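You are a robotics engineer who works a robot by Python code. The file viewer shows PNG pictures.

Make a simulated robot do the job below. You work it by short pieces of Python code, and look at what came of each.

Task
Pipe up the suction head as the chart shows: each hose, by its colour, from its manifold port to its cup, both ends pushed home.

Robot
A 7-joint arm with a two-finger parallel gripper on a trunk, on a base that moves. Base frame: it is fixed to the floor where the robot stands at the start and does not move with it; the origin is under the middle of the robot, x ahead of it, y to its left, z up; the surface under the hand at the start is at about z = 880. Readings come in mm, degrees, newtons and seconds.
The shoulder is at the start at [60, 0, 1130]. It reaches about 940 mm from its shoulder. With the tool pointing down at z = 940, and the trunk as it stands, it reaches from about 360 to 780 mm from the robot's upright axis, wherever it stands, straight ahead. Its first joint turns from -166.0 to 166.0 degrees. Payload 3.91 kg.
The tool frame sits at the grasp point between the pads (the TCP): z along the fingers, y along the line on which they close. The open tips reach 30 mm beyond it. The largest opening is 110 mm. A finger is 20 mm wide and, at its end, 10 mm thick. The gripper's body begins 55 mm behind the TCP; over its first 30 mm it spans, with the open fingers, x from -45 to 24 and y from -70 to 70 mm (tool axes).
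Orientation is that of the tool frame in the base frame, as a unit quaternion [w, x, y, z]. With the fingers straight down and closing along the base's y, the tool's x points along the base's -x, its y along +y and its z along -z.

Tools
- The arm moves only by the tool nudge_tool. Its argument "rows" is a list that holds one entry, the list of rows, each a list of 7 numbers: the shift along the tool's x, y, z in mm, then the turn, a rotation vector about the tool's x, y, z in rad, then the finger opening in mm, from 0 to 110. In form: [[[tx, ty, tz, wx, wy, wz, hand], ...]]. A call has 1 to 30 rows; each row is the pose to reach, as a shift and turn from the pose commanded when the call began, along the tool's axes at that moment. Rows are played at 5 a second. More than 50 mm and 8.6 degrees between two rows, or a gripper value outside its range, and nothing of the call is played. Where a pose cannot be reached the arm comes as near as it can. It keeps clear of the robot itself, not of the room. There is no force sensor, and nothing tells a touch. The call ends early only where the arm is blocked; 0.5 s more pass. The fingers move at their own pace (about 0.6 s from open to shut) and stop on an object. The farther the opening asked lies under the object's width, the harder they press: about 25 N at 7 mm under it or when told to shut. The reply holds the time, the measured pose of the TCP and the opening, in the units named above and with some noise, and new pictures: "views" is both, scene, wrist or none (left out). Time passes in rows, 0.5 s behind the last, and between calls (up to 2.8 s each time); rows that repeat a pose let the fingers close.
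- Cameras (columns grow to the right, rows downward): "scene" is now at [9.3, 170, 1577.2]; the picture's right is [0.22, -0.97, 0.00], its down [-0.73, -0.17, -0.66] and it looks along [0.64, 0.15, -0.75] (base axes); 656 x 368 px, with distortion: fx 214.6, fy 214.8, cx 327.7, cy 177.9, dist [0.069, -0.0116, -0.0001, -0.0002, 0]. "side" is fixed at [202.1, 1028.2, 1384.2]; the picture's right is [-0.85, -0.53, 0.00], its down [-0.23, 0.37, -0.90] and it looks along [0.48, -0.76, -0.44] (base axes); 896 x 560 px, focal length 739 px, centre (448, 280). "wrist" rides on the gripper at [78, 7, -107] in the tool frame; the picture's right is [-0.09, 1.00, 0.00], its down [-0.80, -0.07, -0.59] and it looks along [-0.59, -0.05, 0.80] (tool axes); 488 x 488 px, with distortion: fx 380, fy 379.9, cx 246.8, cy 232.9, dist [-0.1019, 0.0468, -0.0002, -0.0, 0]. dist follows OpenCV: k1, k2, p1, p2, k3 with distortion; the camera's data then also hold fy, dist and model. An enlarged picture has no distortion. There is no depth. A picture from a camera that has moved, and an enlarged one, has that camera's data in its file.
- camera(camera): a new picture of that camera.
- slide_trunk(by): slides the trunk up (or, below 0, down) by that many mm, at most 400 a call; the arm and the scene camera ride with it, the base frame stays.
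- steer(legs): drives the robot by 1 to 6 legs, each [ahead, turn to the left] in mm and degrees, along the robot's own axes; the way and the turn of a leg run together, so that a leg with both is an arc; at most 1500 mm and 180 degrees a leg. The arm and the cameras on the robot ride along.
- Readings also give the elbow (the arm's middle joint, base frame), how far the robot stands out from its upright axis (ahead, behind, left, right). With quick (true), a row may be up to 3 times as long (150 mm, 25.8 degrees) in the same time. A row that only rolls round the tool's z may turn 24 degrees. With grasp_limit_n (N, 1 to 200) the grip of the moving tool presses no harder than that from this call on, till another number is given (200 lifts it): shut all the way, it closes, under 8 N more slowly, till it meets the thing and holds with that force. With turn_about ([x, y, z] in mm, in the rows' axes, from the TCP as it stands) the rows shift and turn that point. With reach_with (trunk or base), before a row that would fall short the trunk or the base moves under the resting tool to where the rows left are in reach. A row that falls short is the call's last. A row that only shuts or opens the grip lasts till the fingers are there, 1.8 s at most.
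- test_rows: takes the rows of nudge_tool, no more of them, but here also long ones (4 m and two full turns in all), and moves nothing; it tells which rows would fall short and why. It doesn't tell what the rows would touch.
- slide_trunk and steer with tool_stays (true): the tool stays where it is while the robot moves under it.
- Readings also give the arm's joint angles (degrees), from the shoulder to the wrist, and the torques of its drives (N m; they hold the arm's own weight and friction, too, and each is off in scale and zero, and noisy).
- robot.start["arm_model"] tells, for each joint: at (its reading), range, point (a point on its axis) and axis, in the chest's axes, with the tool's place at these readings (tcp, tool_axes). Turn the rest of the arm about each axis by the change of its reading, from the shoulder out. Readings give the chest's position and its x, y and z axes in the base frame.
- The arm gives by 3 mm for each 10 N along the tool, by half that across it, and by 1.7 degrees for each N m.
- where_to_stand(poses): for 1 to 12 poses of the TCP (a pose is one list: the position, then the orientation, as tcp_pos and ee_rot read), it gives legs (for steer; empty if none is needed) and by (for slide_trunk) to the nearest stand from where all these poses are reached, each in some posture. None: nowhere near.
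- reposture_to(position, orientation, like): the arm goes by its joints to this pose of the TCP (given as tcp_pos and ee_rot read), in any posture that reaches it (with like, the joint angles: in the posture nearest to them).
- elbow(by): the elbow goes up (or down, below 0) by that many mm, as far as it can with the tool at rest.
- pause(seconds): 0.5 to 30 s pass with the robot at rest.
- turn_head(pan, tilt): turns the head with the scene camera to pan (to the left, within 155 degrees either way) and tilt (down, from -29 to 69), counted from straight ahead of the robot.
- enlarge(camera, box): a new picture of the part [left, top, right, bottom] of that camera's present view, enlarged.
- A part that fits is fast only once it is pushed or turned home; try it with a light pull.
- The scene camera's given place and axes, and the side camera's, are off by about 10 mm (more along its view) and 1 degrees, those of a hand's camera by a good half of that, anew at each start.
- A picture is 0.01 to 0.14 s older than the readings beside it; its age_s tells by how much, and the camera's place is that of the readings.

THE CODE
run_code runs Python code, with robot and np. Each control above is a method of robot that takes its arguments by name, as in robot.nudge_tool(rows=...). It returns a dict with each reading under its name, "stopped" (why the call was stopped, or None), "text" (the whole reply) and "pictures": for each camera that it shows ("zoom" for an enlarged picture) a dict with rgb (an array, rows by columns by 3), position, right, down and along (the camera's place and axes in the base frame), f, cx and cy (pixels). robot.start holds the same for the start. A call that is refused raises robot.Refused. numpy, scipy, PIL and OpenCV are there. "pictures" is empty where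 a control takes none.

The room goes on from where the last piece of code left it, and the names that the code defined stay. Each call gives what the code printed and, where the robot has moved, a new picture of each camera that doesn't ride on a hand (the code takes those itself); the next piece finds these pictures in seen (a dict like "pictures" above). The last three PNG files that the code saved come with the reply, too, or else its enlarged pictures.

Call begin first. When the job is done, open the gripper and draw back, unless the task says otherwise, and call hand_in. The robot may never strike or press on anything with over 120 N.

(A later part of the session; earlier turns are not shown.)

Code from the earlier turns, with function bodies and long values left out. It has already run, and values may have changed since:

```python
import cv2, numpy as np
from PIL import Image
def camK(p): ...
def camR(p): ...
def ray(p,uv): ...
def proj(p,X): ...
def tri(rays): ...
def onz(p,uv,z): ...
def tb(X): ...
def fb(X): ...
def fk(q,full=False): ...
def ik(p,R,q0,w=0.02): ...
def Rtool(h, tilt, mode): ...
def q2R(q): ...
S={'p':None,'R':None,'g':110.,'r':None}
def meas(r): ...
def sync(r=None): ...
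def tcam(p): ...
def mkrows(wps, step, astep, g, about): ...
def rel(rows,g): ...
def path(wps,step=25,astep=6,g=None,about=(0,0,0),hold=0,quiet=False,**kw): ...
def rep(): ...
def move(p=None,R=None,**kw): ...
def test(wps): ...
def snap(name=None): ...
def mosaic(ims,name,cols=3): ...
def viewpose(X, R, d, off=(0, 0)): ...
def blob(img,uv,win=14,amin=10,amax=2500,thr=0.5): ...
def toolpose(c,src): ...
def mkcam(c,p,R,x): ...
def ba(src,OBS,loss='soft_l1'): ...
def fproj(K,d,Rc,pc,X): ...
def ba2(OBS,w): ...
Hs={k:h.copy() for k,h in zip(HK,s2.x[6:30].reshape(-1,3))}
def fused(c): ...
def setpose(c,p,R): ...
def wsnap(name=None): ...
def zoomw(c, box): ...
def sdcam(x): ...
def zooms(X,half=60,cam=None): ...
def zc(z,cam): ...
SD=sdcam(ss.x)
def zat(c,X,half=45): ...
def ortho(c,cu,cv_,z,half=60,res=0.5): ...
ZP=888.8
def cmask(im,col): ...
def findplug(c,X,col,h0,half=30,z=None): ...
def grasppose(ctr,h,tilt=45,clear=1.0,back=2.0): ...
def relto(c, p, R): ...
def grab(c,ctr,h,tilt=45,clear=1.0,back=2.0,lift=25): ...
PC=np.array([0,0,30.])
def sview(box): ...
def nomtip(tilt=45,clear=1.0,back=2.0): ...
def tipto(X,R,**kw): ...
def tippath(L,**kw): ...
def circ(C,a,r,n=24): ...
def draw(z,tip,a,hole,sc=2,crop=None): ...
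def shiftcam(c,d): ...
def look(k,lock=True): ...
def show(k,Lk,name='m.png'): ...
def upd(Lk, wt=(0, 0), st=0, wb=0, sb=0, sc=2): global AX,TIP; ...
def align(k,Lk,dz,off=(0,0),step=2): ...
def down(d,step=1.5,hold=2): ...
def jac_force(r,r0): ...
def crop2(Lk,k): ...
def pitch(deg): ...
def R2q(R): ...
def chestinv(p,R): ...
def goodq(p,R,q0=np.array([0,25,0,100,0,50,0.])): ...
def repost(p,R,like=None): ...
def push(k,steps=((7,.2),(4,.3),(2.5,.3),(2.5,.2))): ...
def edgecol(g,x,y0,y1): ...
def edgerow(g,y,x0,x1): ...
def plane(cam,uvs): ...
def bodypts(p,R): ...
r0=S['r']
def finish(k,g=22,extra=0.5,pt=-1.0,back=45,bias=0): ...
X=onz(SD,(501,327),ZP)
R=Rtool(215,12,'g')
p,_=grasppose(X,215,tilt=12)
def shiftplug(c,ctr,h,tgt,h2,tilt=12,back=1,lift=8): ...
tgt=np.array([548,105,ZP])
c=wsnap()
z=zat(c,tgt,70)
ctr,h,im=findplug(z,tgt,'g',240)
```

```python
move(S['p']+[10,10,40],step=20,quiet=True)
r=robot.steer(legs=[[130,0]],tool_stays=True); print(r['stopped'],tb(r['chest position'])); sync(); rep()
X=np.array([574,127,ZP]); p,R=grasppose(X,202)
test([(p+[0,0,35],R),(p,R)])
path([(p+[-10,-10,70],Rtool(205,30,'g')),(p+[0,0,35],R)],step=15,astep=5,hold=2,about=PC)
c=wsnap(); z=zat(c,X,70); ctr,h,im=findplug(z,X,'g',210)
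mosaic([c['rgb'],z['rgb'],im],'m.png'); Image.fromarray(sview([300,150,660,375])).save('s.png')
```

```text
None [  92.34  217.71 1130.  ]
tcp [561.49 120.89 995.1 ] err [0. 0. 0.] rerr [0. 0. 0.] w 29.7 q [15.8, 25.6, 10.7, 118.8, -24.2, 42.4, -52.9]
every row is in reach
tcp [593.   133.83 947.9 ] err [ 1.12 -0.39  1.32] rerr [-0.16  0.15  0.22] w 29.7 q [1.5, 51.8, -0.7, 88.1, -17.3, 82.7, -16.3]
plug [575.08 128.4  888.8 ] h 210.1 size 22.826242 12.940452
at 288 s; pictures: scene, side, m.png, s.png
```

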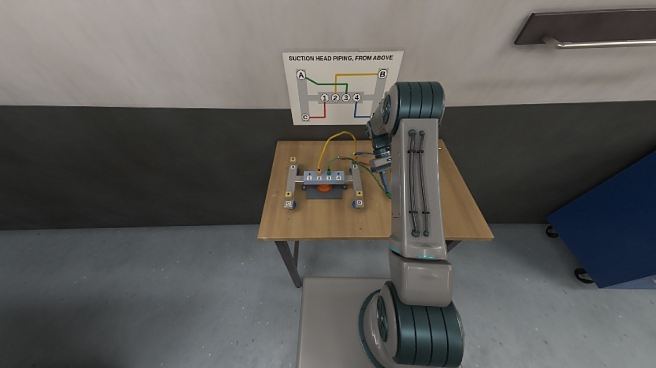

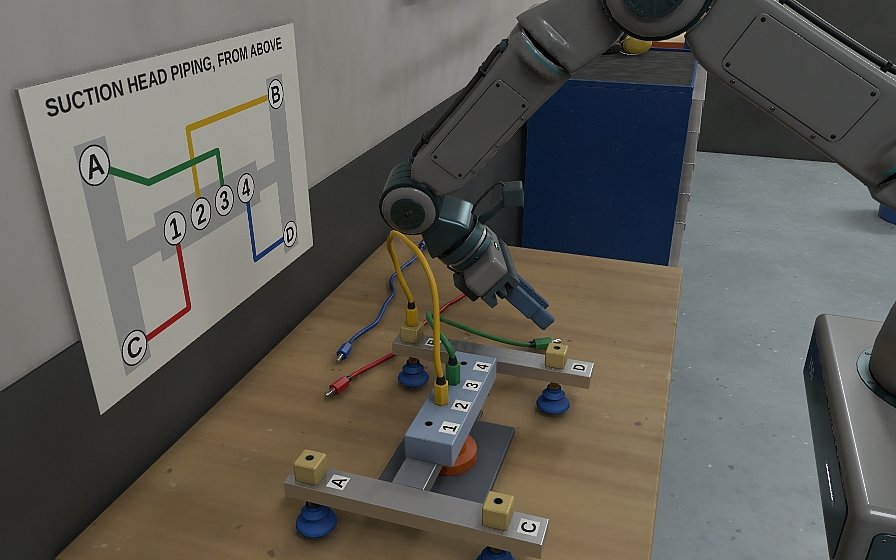

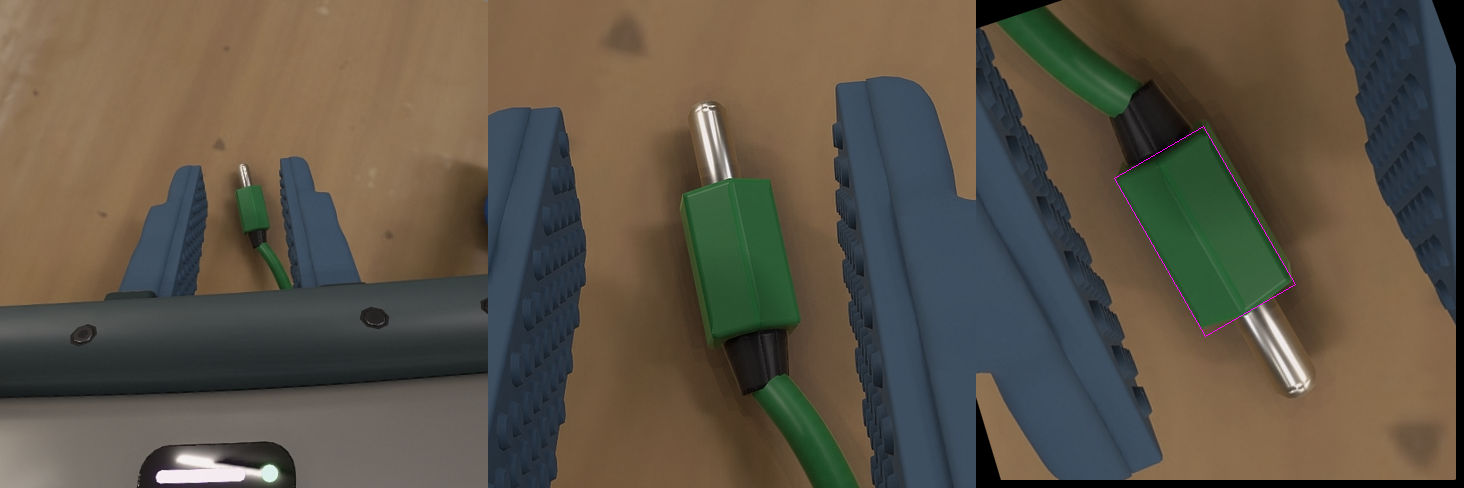

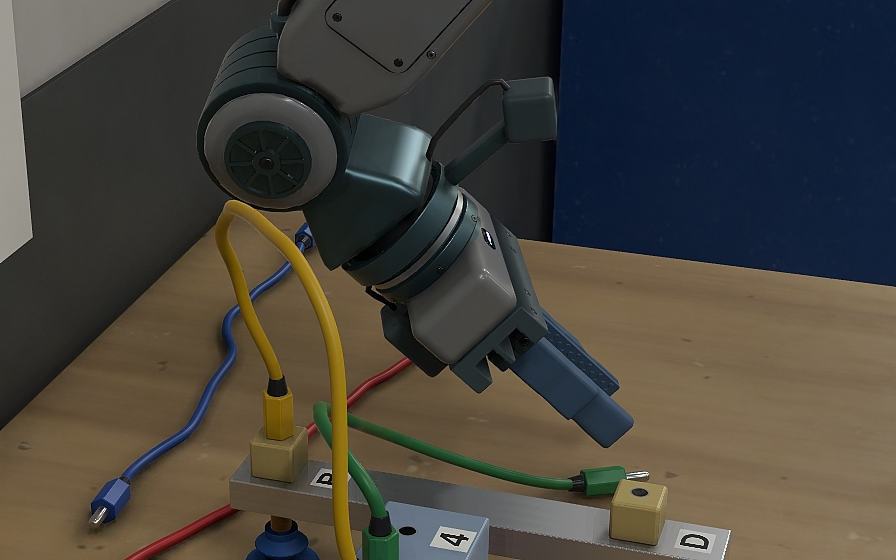

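```python
p,R=relto(c,*grasppose(ctr,207)); move(p+[0,0,8],R,step=8,hold=2,about=PC)
c=wsnap(); z=zat(c,ctr,70); ctr2,h,im=findplug(z,ctr,'g',210)
assert np.linalg.norm(ctr2-ctr)<4
ctr=ctr2
G=grab(c,ctr,h-2,back=2.0); TIP,AX=nomtip()
```

```text
tcp [591.72 136.7  917.3 ] err [ 0.99 -0.73 -0.86] rerr [ 0.11 -0.18 -0.04] w 29.7 q [0.5, 53.9, -0.3, 89.5, -19.7, 78.2, -17.2]
plug [575.51 128.32 888.8 ] h 209.9 size 22.591274 12.733439
tcp [591.8  138.83 912.2 ] err [0.39 1.13 0.34] rerr [-0.04 -0.4  -0.06] w 29.7 q [-0.1, 54.6, -0.5, 89.4, -20.4, 77.7, -17.0]
[0.53, -23.43, 0.23, -4.45, -0.16, 0.81, 0.07]
tcp [592.11 138.86 911.9 ] err [0.7  1.16 0.04] rerr [-0.11  0.15 -0.01] w 13.6 q [0.0, 55.0, -0.4, 88.9, -20.3, 78.3, -17.2]
tcp [592.95 136.72 937.4 ] err [ 1.54 -0.99  0.54] rerr [-0.1   0.11 -0.04] w 13.6 q [0.0, 52.2, -0.5, 89.5, -20.3, 80.3, -18.0]
at 294 s; pictures: scene, side, m.png
```

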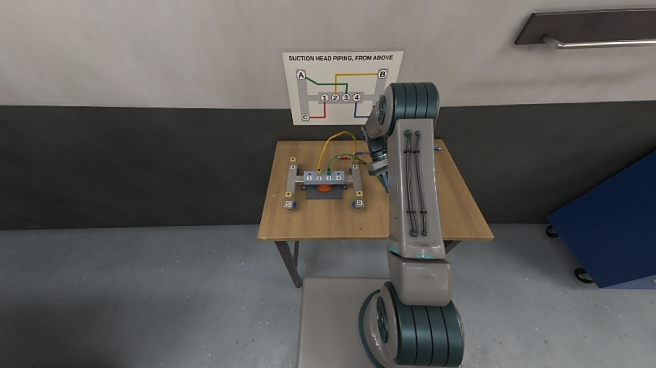

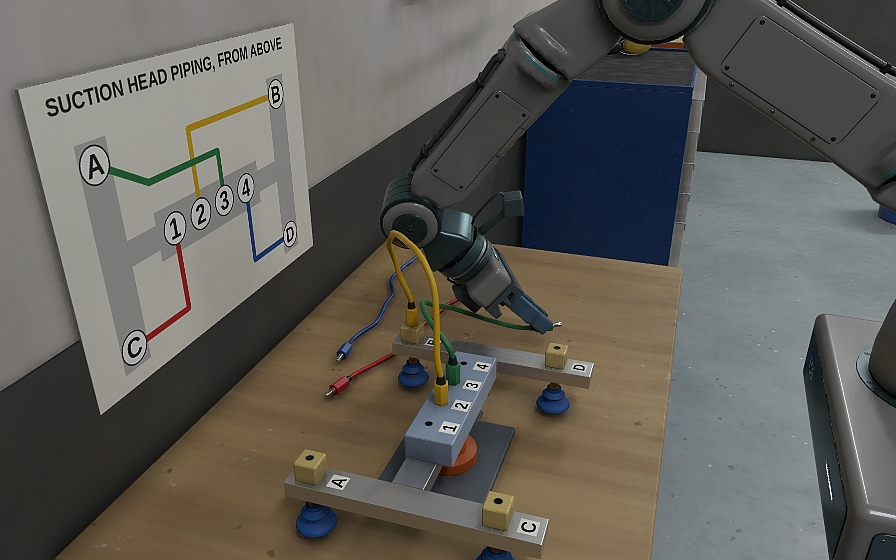

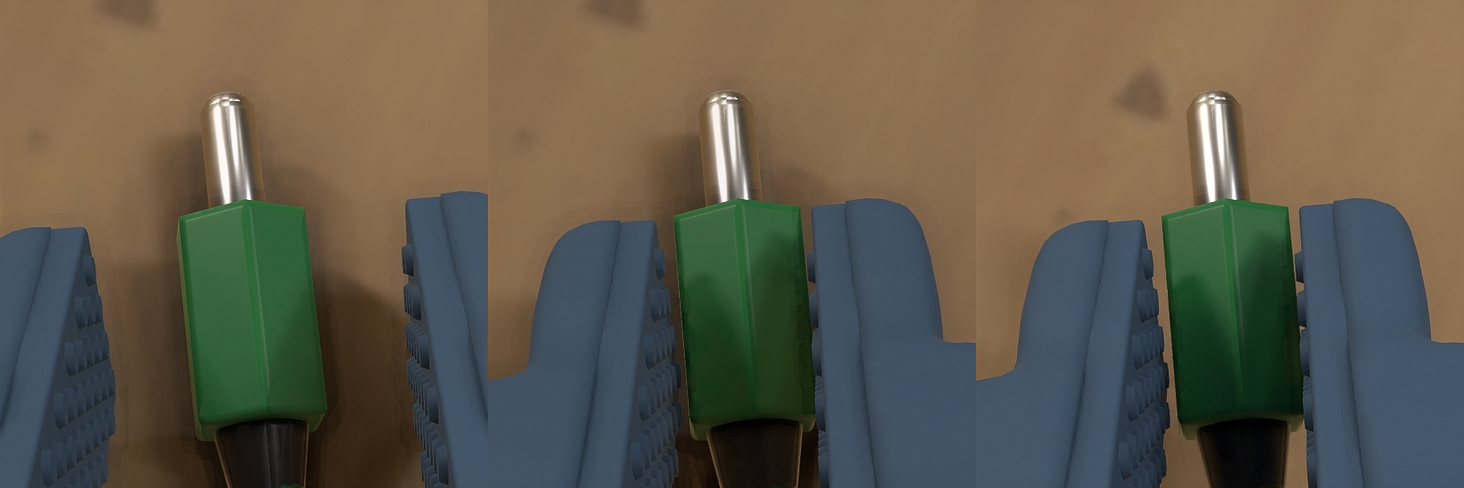

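```python
assert 12<S['r']['gripper_width']<14.5
tippath([([545,120,960],Rtool(208,35,'g')),([540,160,1040],Rtool(205,0,'g'))],step=15,astep=5,hold=1)
r=robot.steer(legs=[[-140,0]],tool_stays=True); print(r['stopped'],tb(r['chest position'])); sync(); rep()
ims=[]
L=[([530,250,1100],Rtool(10,20,'i')),([545,380,1140],Rtool(0,25,'i')),([620,470,1130],Rtool(0,30,'i'))]
L2=[([690,505,1060],Rtool(0,40,'i')),(Hs['A']+[0,0,35],Rtool(0,42,'i'))]
test([(np.array(X)-R@TIP,R) for X,R in L+L2])
tippath(L,step=15,astep=4,hold=2); ims.append(sview([230,50,790,400]))
tippath(L2,step=12,astep=4,hold=2); ims.append(sview([200,170,760,520]))
mosaic(ims,'m.png',2); c=wsnap('w.png')
```

```text
tcp [ 553.75  166.5  1086.6 ] err [-0.03  0.08 -0.82] rerr [-0.33 -0.15  0.07] w 13.6 q [12.2, 12.1, 6.5, 119.0, -2.1, 48.8, -30.3]
None [ -47.89  221.55 1129.4 ]
tcp [ 553.12  166.44 1086.8 ] err [0. 0. 0.] rerr [0. 0. 0.] w 13.6 q [9.1, 30.4, 6.2, 90.4, -4.0, 59.3, -27.6]
every row is in reach
tcp [ 610.73  469.34 1180.7 ] err [ 1.28 -0.66  2.03] rerr [-0.02  0.25  0.07] w 13.6 q [-25.7, 28.7, 2.8, 81.8, -20.8, 44.2, 38.6]
tcp [ 685.04  506.27 1043.9 ] err [ 0.66 -0.62  1.24] rerr [-0.1   0.04 -0.25] w 13.6 q [-36.5, 46.6, -12.2, 79.1, -32.4, 20.7, 57.3]
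at 310 s; pictures: scene, side, m.png, w.png
```

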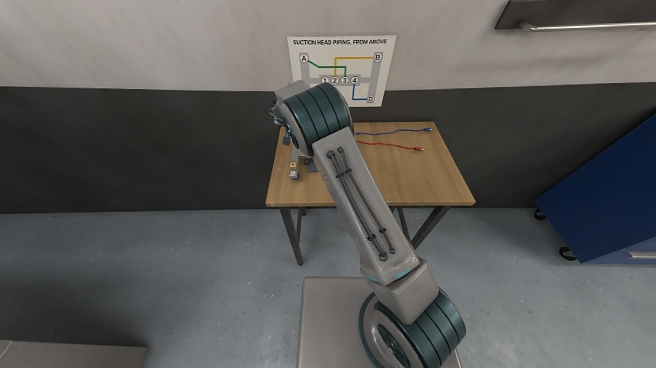

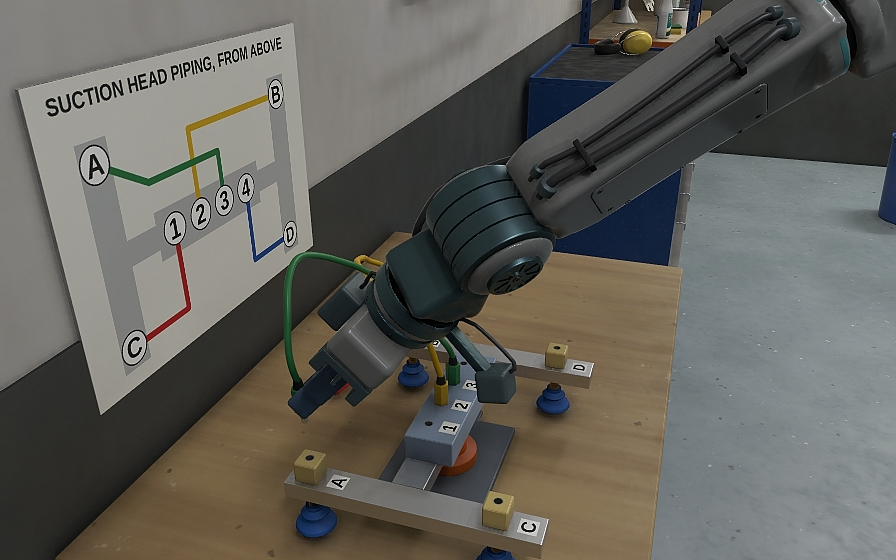

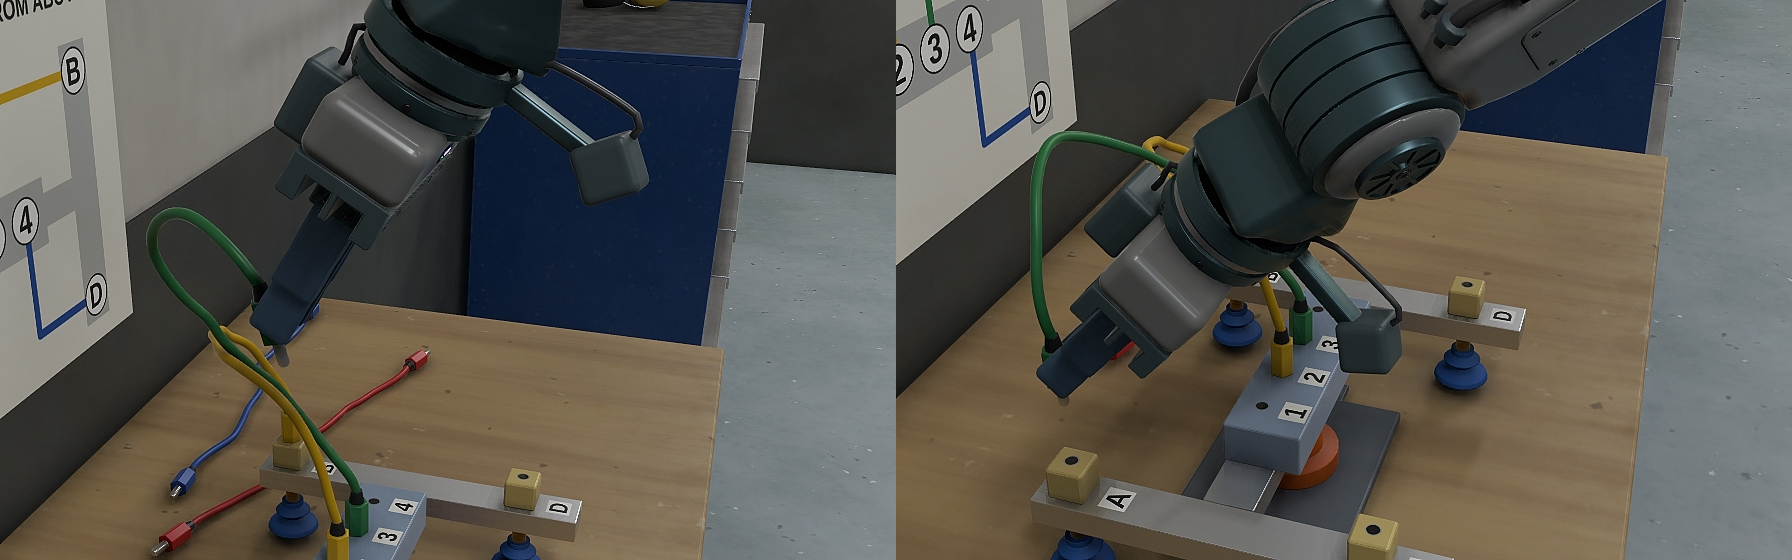

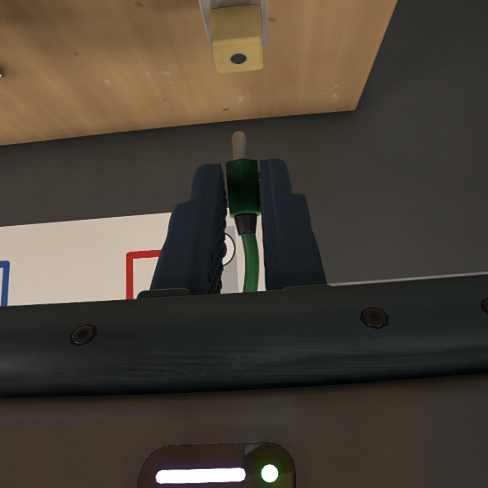

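```python
tipto(Hs['A']+[0,0,9],Rtool(0,43,'i'),step=8,hold=3)
Lk=look('A'); show('A',Lk)
```

```text
tcp [ 684.92  507.95 1017.8 ] err [1.33 1.06 1.5 ] rerr [-0.07 -0.06 -0.32] w 13.6 q [-39.1, 49.2, -16.1, 80.3, -33.2, 16.7, 61.0]
hole lock shift [-0.38 -1.28 -0.54]
tip-hole [ 1.07 -0.48  9.76] axis [-0.03 -0.   -1.  ]
at 312 s; pictures: scene, side, m.png
```

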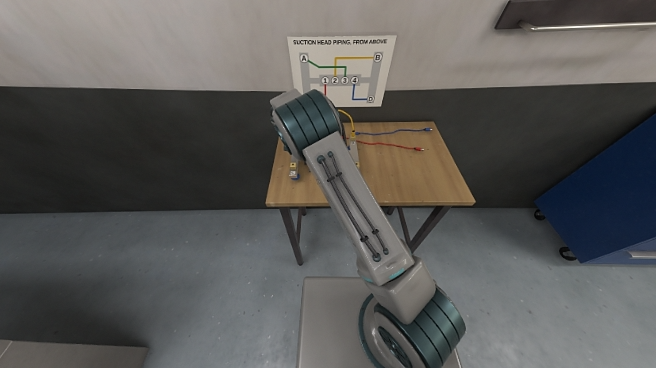

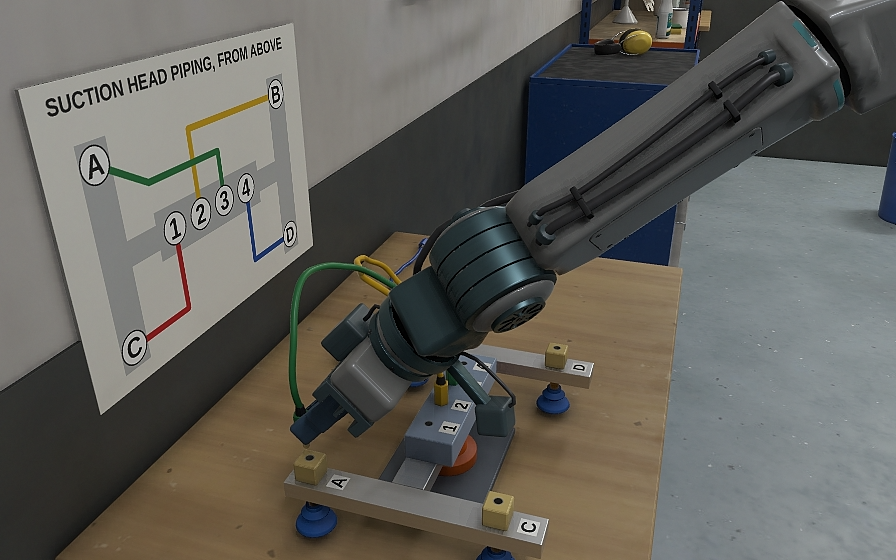

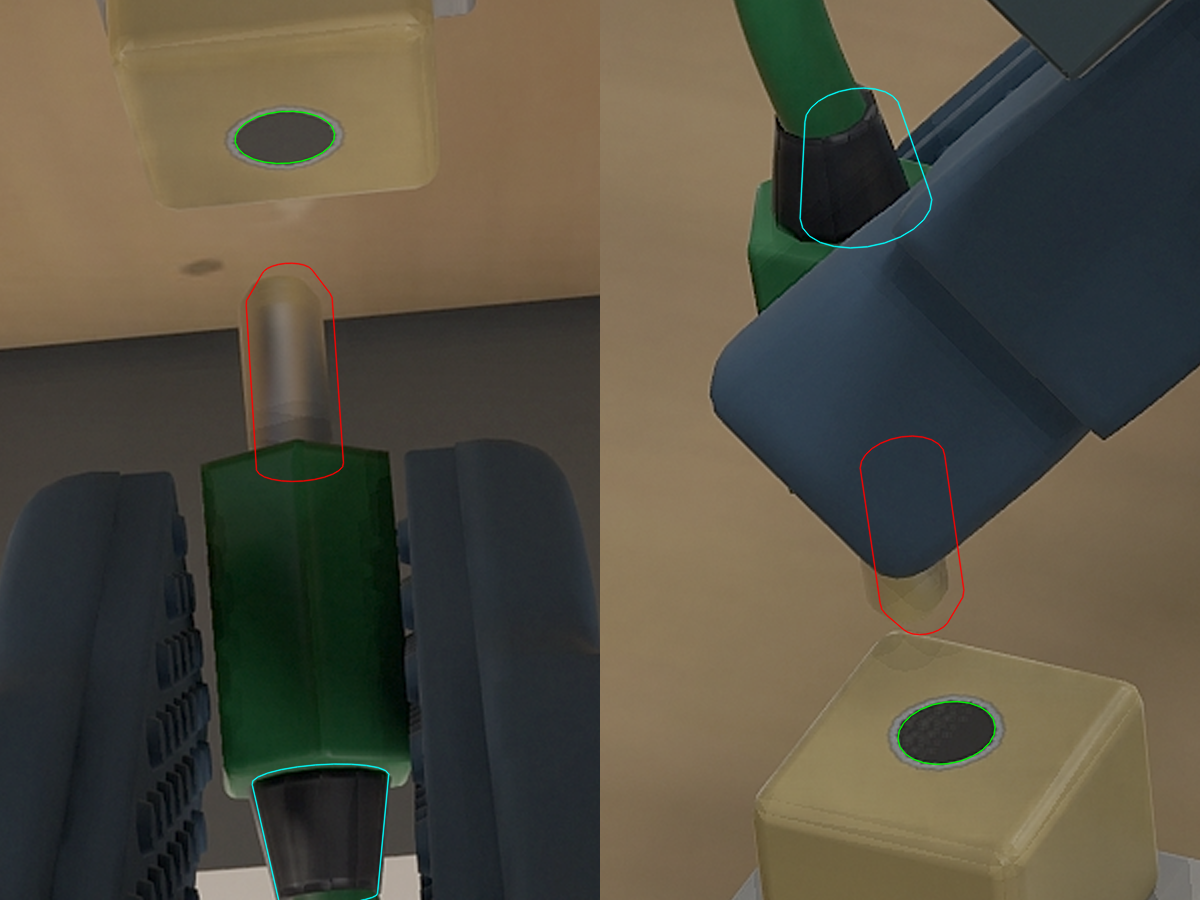

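```python
upd(Lk,wt=(-7.5,12),st=-14,wb=-1,sb=-26)
align('A',Lk,2.5); Lk=look('A',False); show('A',Lk,'a.png')
down(7); r0=S['r']; Lk=look('A',False); show('A',Lk,'b.png')
```

```text
TIP [14.06 -0.69 48.3 ] AX [ 0.72 -0.01  0.7 ] world axis [ -5.15  -1.14 -99.86]
tcp [ 679.09  507.14 1009.1 ] err [ 0.28 -0.42  1.42] rerr [ 0.41 -0.02 -0.22] w 13.6 q [-44.6, 50.2, -23.6, 83.9, -34.0, 10.2, 66.7]
tip-hole [-0.8   1.11  3.17] axis [-0.    0.01 -1.  ]
tcp [ 679.88  507.47 1004.4 ] err [ 1.08 -0.1   3.72] rerr [ 0.35 -0.12 -0.12] w 13.6 q [-45.0, 51.0, -24.3, 83.9, -33.8, 9.4, 67.2]
tq [0.27, -22.93, -2.72, -6.33, -0.06, -0.26, 0.06]
tip-hole [-0.17  0.22 -2.62] axis [ 0.    0.01 -1.  ]
at 315 s; pictures: scene, side, a.png, b.png
```

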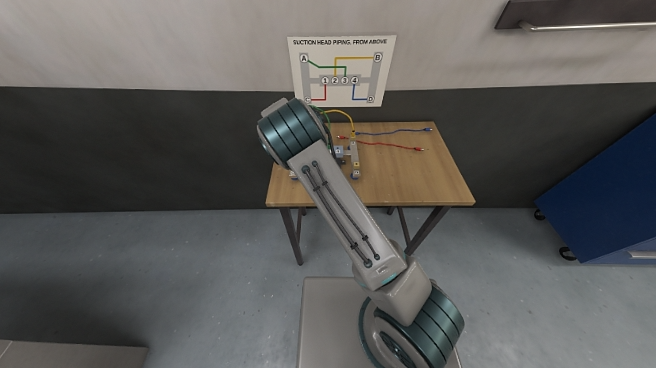

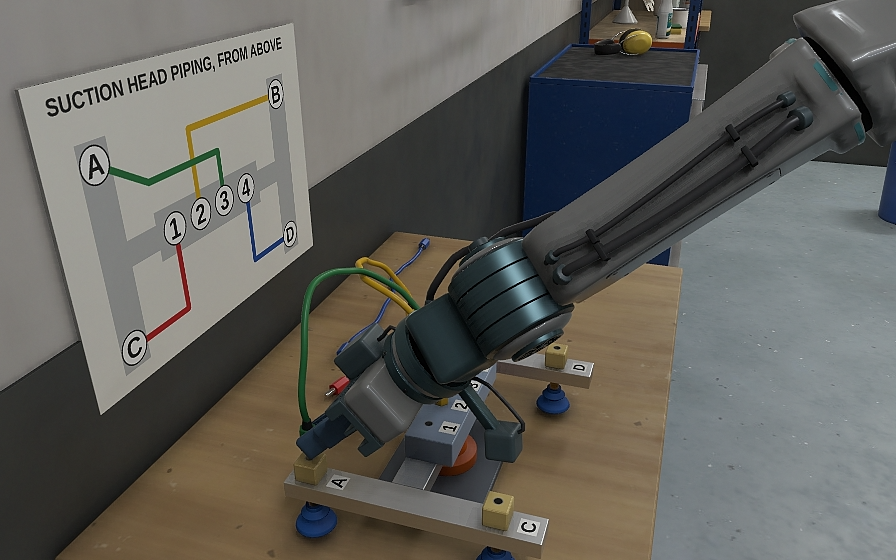

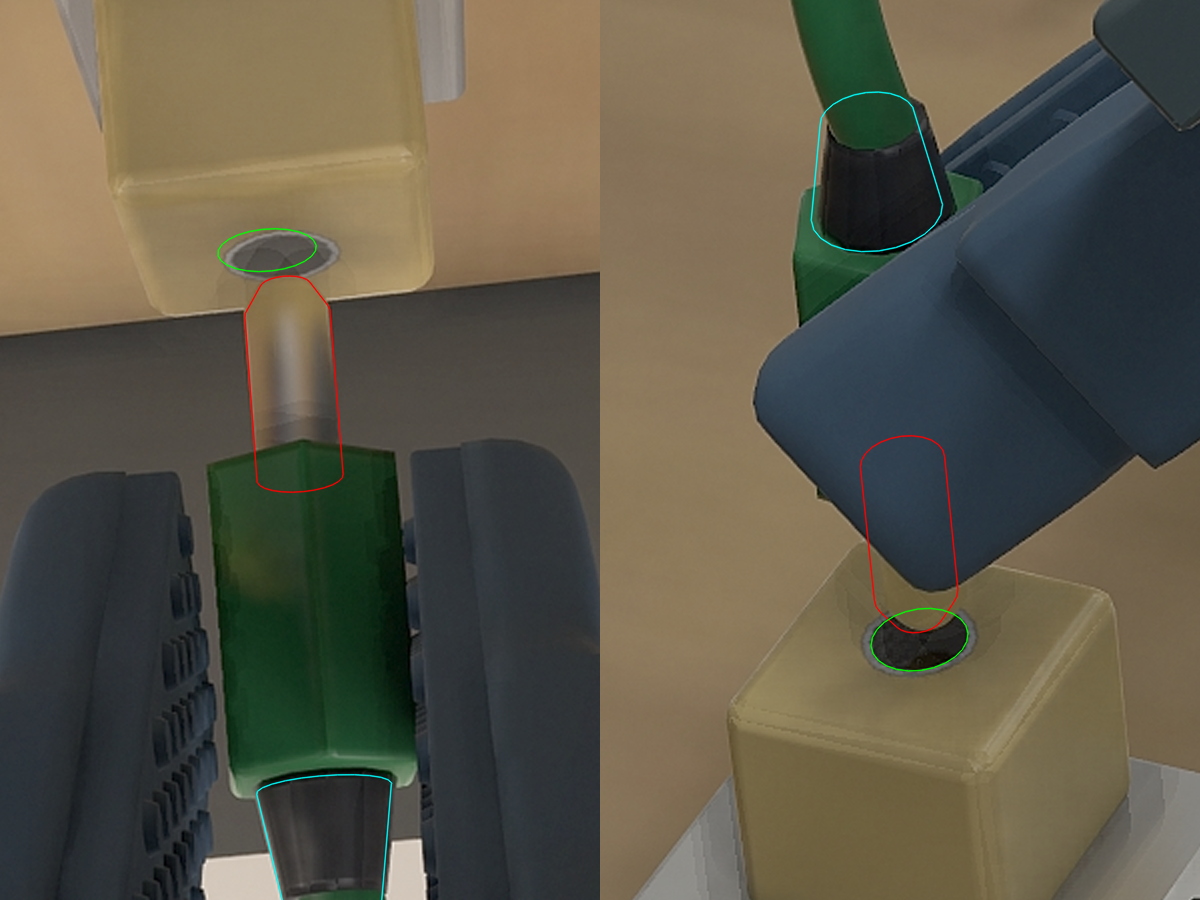

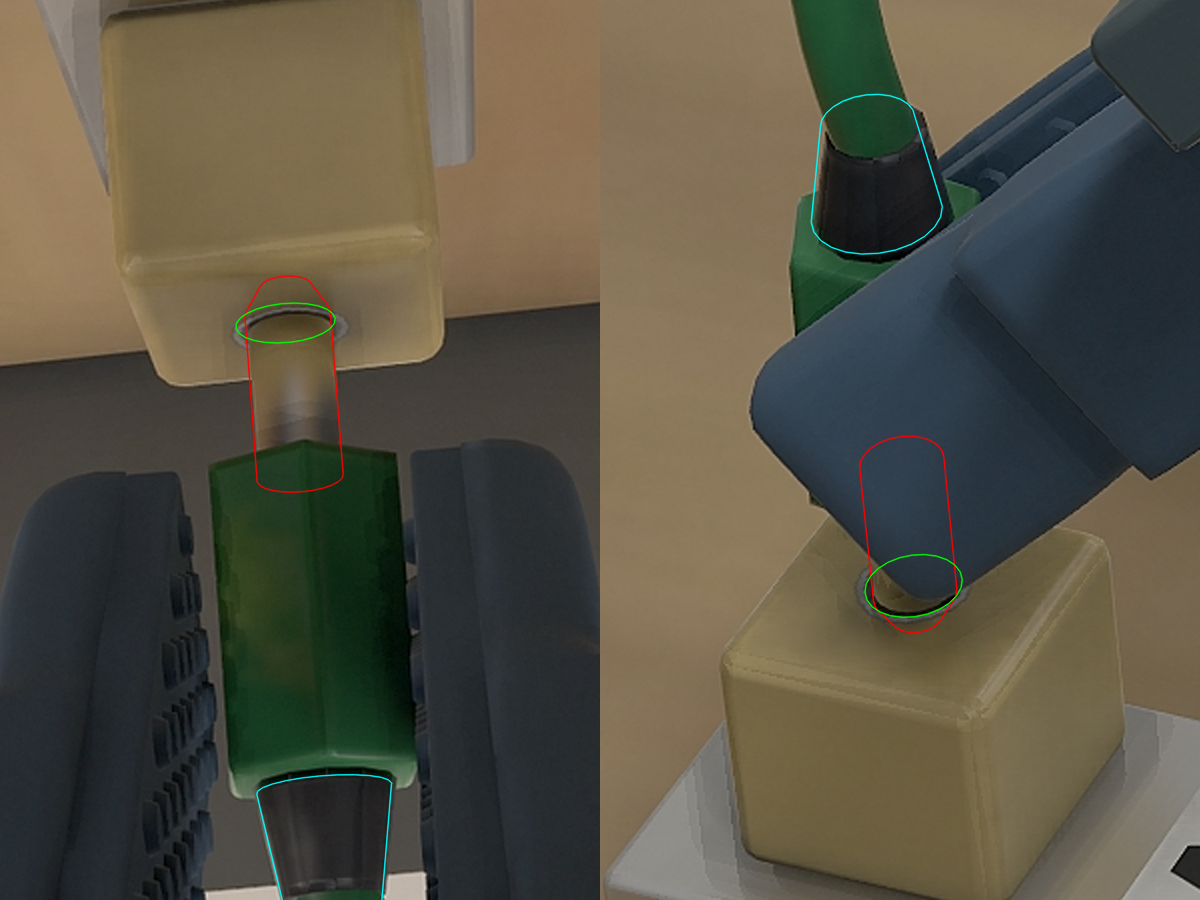

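```python
push('A')
```

```text
err [-0.14 -0.87  4.34] F [ 1.03  0.85 -5.35] depth [ 0.04  0.14 -7.98] w 13.6
err [ 1.13 -1.71  6.71] F [-1.49  0.48 -6.5 ] depth [ 0.21  0.11 -8.46] w 13.6
err [-0.09 -0.44  9.68] F [  0.95   2.18 -11.73] depth [-0.03 -0.01 -8.89] w 13.6
err [ 0.2  -0.44  7.69] F [-0.82  1.17 -7.61] depth [  0.18   0.63 -13.47] w 13.6
at 319 s; pictures: scene, side, m.png
```

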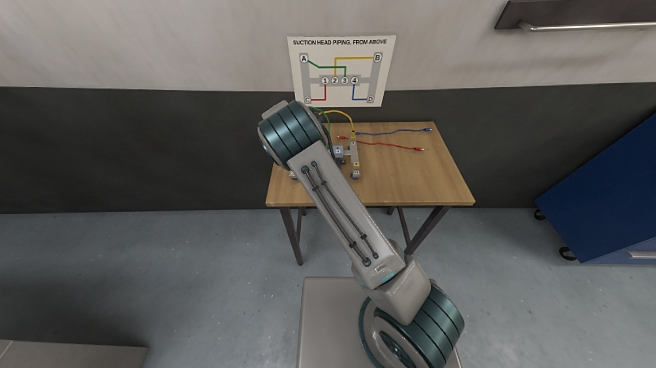

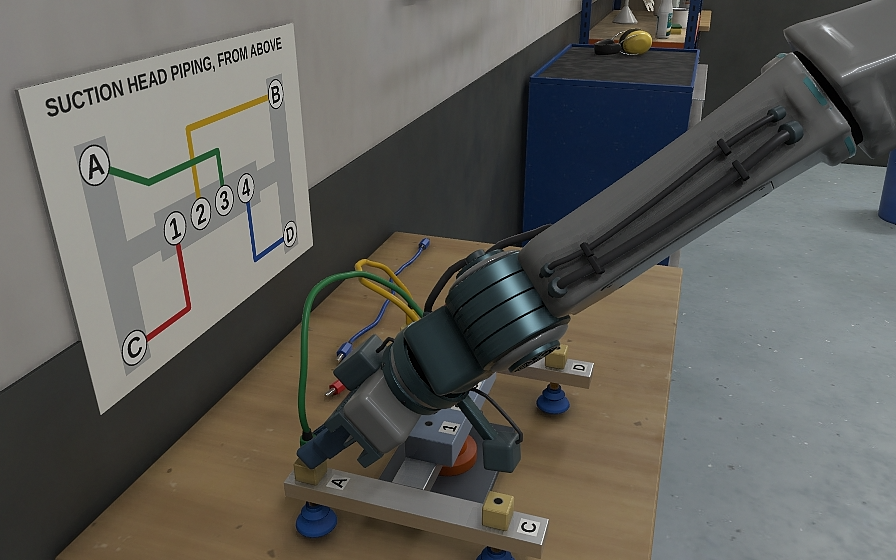

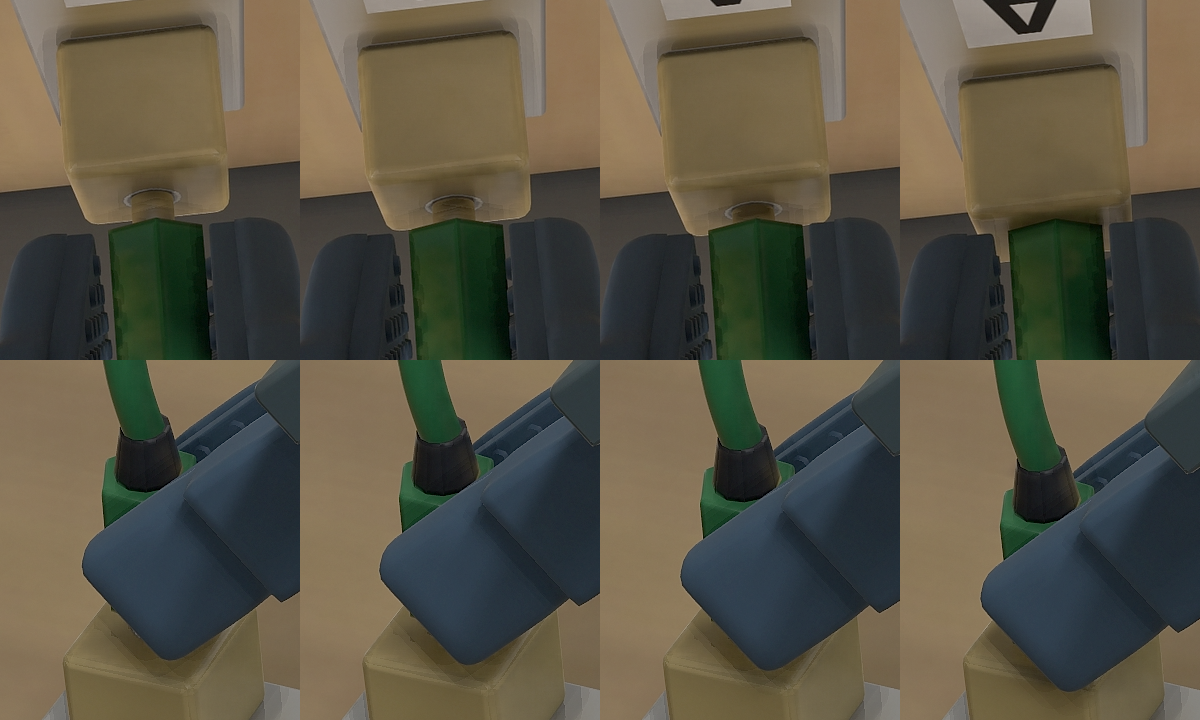

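```python
finish('A',g=24,bias=2,extra=1)
move(S['p']+[-60,20,110],step=20)
move(S['p']+[-60,-60,80],step=25)
Image.fromarray(sview([230,220,700,530])).save('s.png')
```

```text
pressed [-0.02 -0.49  8.49] [  0.53   1.28 -11.11]
pulled: dz 0.10000000000002274 [ 0.66 -0.1   0.53] [-0.31 -0.22  7.1 ]
tcp [ 646.77  507.21 1023.5 ] err [0.31 0.01 2.24] rerr [ 0.11  0.01 -0.1 ] w 23.5 q [-50.1, 46.4, -28.2, 90.7, -33.4, 8.3, 68.0]
tcp [ 587.84  526.66 1134.4 ] err [ 1.38 -0.53  3.14] rerr [ 0.11  0.01 -0.1 ] w 23.5 q [-55.2, 31.0, -26.0, 95.8, -35.4, 20.3, 66.1]
tcp [ 527.86  466.92 1213.4 ] err [ 1.4  -0.27  2.14] rerr [ 0.11  0.01 -0.1 ] w 23.5 q [-58.5, 13.9, -28.2, 106.7, -38.7, 25.5, 62.8]
at 328 s; pictures: scene, side, m.png, s.png
```

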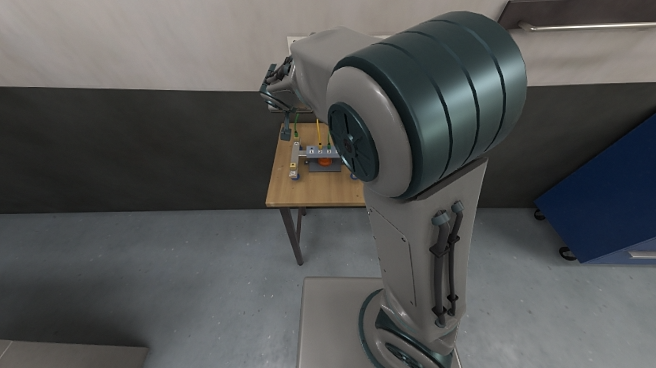

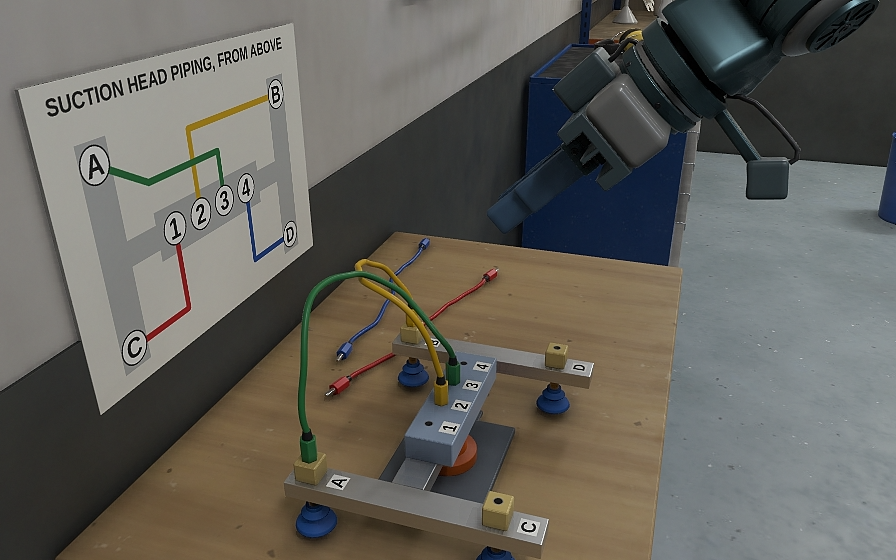

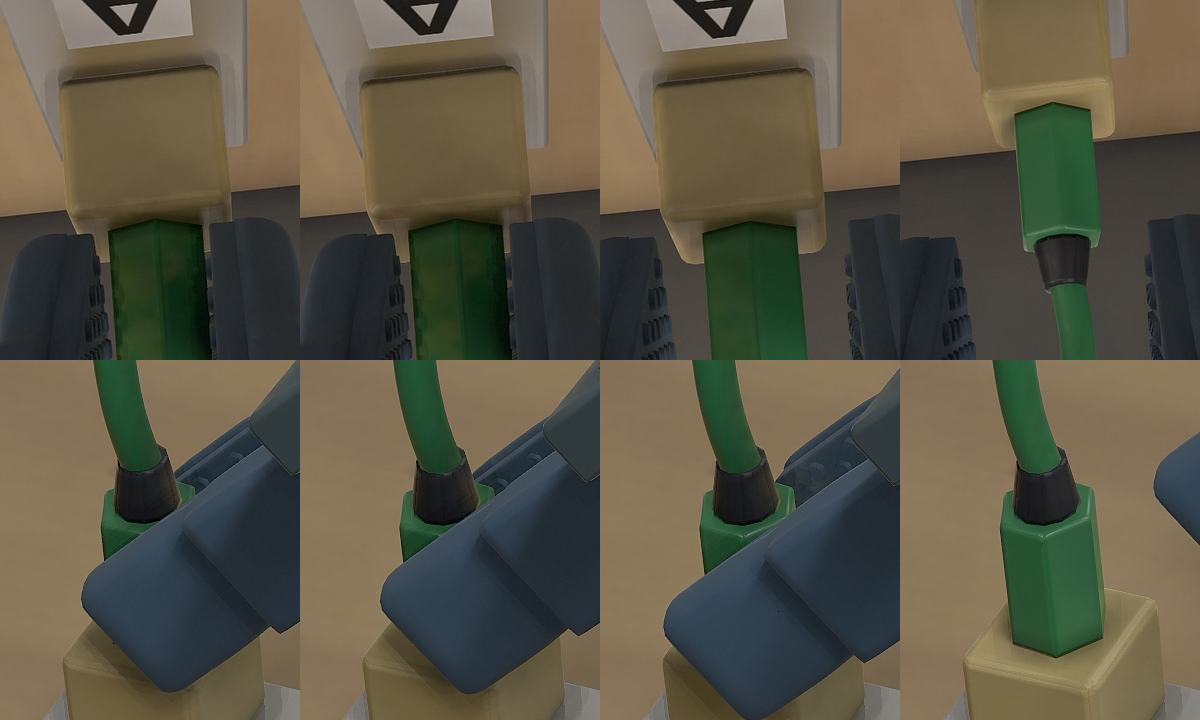

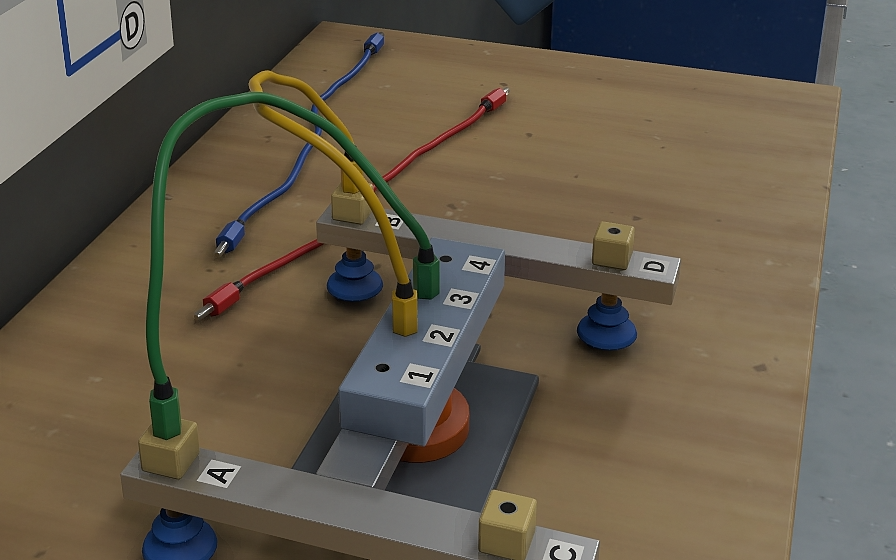

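```python
path([([520,250,1200],Rtool(0,15,'i'))],step=30)
repost([560,0,1130],Rtool(260,25,'g'))
r=robot.steer(legs=[[140,0]]); print(r['stopped'],tb(r['chest position'])); sync(); rep()
X=np.array([695,-48,ZP]); p,R=grasppose(X,258)
path([(p+[0,0,80],R),(p+[0,0,30],R)],step=20,g=30,hold=2,about=PC)
c=wsnap(); z=zat(c,X,70); ctr,h,im=findplug(z,X,'r',260)
mosaic([c['rgb'],z['rgb'],im],'m.png')
```

```text
tcp [ 519.49  251.07 1201.3 ] err [-0.51  1.07  1.3 ] rerr [ 0.36 -0.08  0.02] w 23.5 q [-21.2, 12.6, -19.4, 99.7, 4.9, 53.4, -0.6]
like [ 14.  34.   2.  80. -28.  67. -82.] 0.01078716232900425
None
tcp [ 559.87   -0.35 1129.7 ] err [-0.13 -0.35 -0.3 ] rerr [ 0.08 -0.05  0.24] w 23.5 q [13.4, 34.0, 1.3, 79.9, -28.0, 67.2, -82.1]
None [  91.08  217.59 1129.7 ]
tcp [ 698.42   -1.24 1130.1 ] err [0. 0. 0.] rerr [0. 0. 0.] w 23.5 q [13.4, 34.0, 1.3, 80.0, -28.0, 67.1, -82.0]
tcp [700.21 -29.06 941.6 ] err [1.2  0.08 0.02] rerr [ 0.11  0.02 -0.05] w 29.8 q [2.5, 54.3, -10.8, 84.8, -46.7, 54.1, -55.3]
plug [694.88 -48.45 888.8 ] h 255.6 size 23.681578 13.181501
at 337 s; pictures: scene, side, m.png
```

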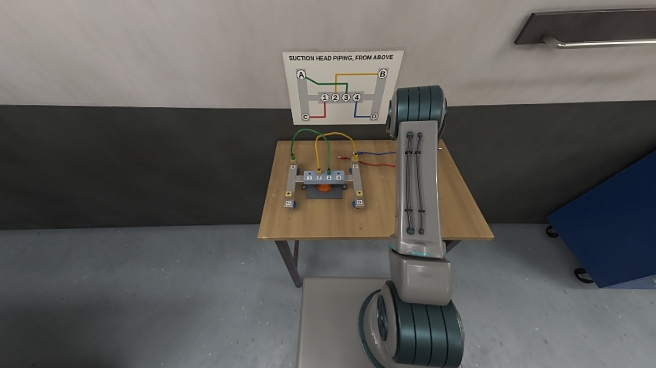

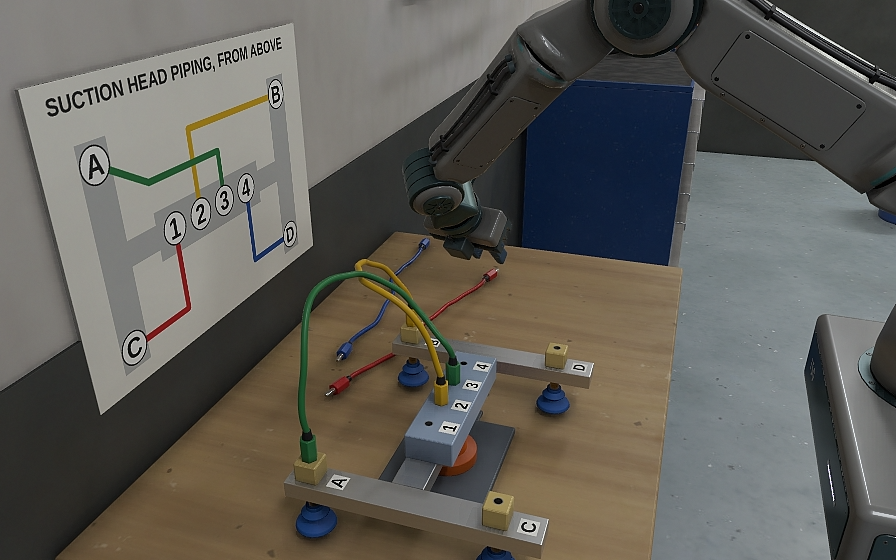

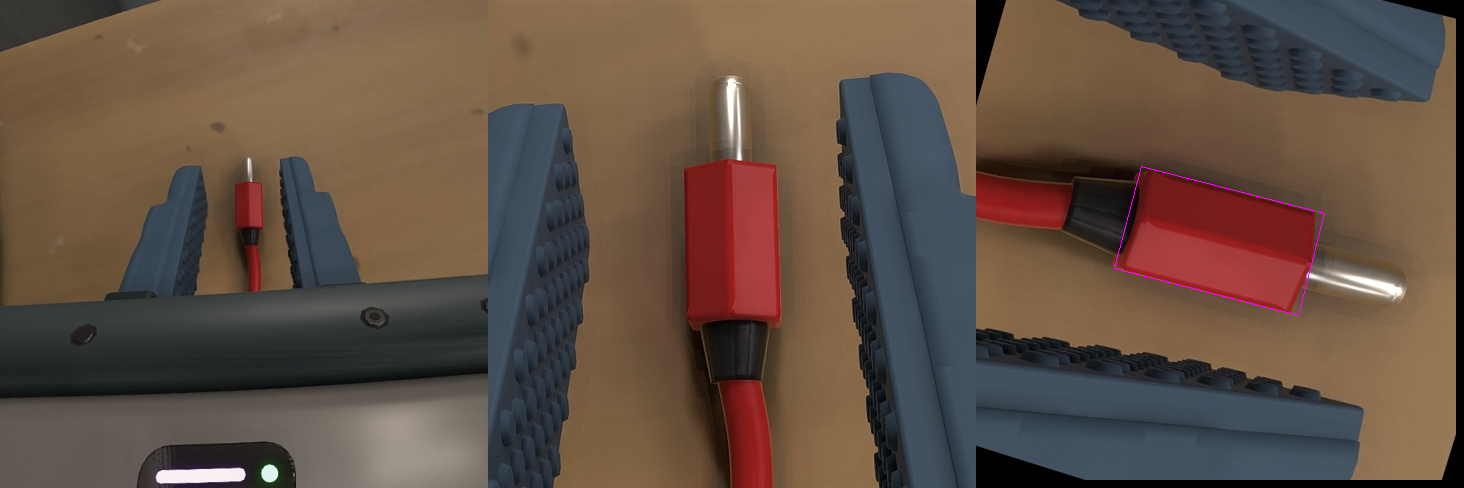

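```python
G=grab(c,ctr,h,back=2.2,clear=0.7); TIP,AX=nomtip(back=2.2,clear=0.7)
assert 12<S['r']['gripper_width']<14.8
tippath([([700,-150,960],Rtool(258,45,'g')),([690,-130,1080],Rtool(258,35,'g')),([670,-50,1190],Rtool(258,25,'g')),([650,-20,1240],Rtool(255,15,'g'))],step=18,astep=4,hold=3)
```

```text
tcp [699.18 -30.87 911.2 ] err [-0.2  -2.08  0.19] rerr [ 0.29  0.1  -0.19] w 29.8 q [2.7, 58.3, -10.8, 82.2, -45.4, 54.6, -53.1]
[0.55, -25.14, -2.0, -5.78, -0.54, 0.52, 0.07]
tcp [699.3 -30.8 911.2] err [-0.08 -2.01  0.19] rerr [ 0.05  0.2  -0.29] w 13.4 q [2.7, 58.3, -10.8, 82.2, -45.4, 54.7, -53.1]
tcp [700.49 -30.05 937.8 ] err [ 1.12 -1.26  1.79] rerr [ 0.21  0.22 -0.14] w 13.4 q [2.8, 55.6, -10.6, 82.7, -45.0, 56.2, -54.9]
tcp [ 656.46    6.39 1280.3 ] err [-0.6   0.04 -1.41] rerr [-0.15 -0.09 -0.19] w 13.4 q [18.2, 24.6, 3.2, 68.3, -16.6, 87.0, -90.0]
at 348 s; pictures: scene, side, m.png
```

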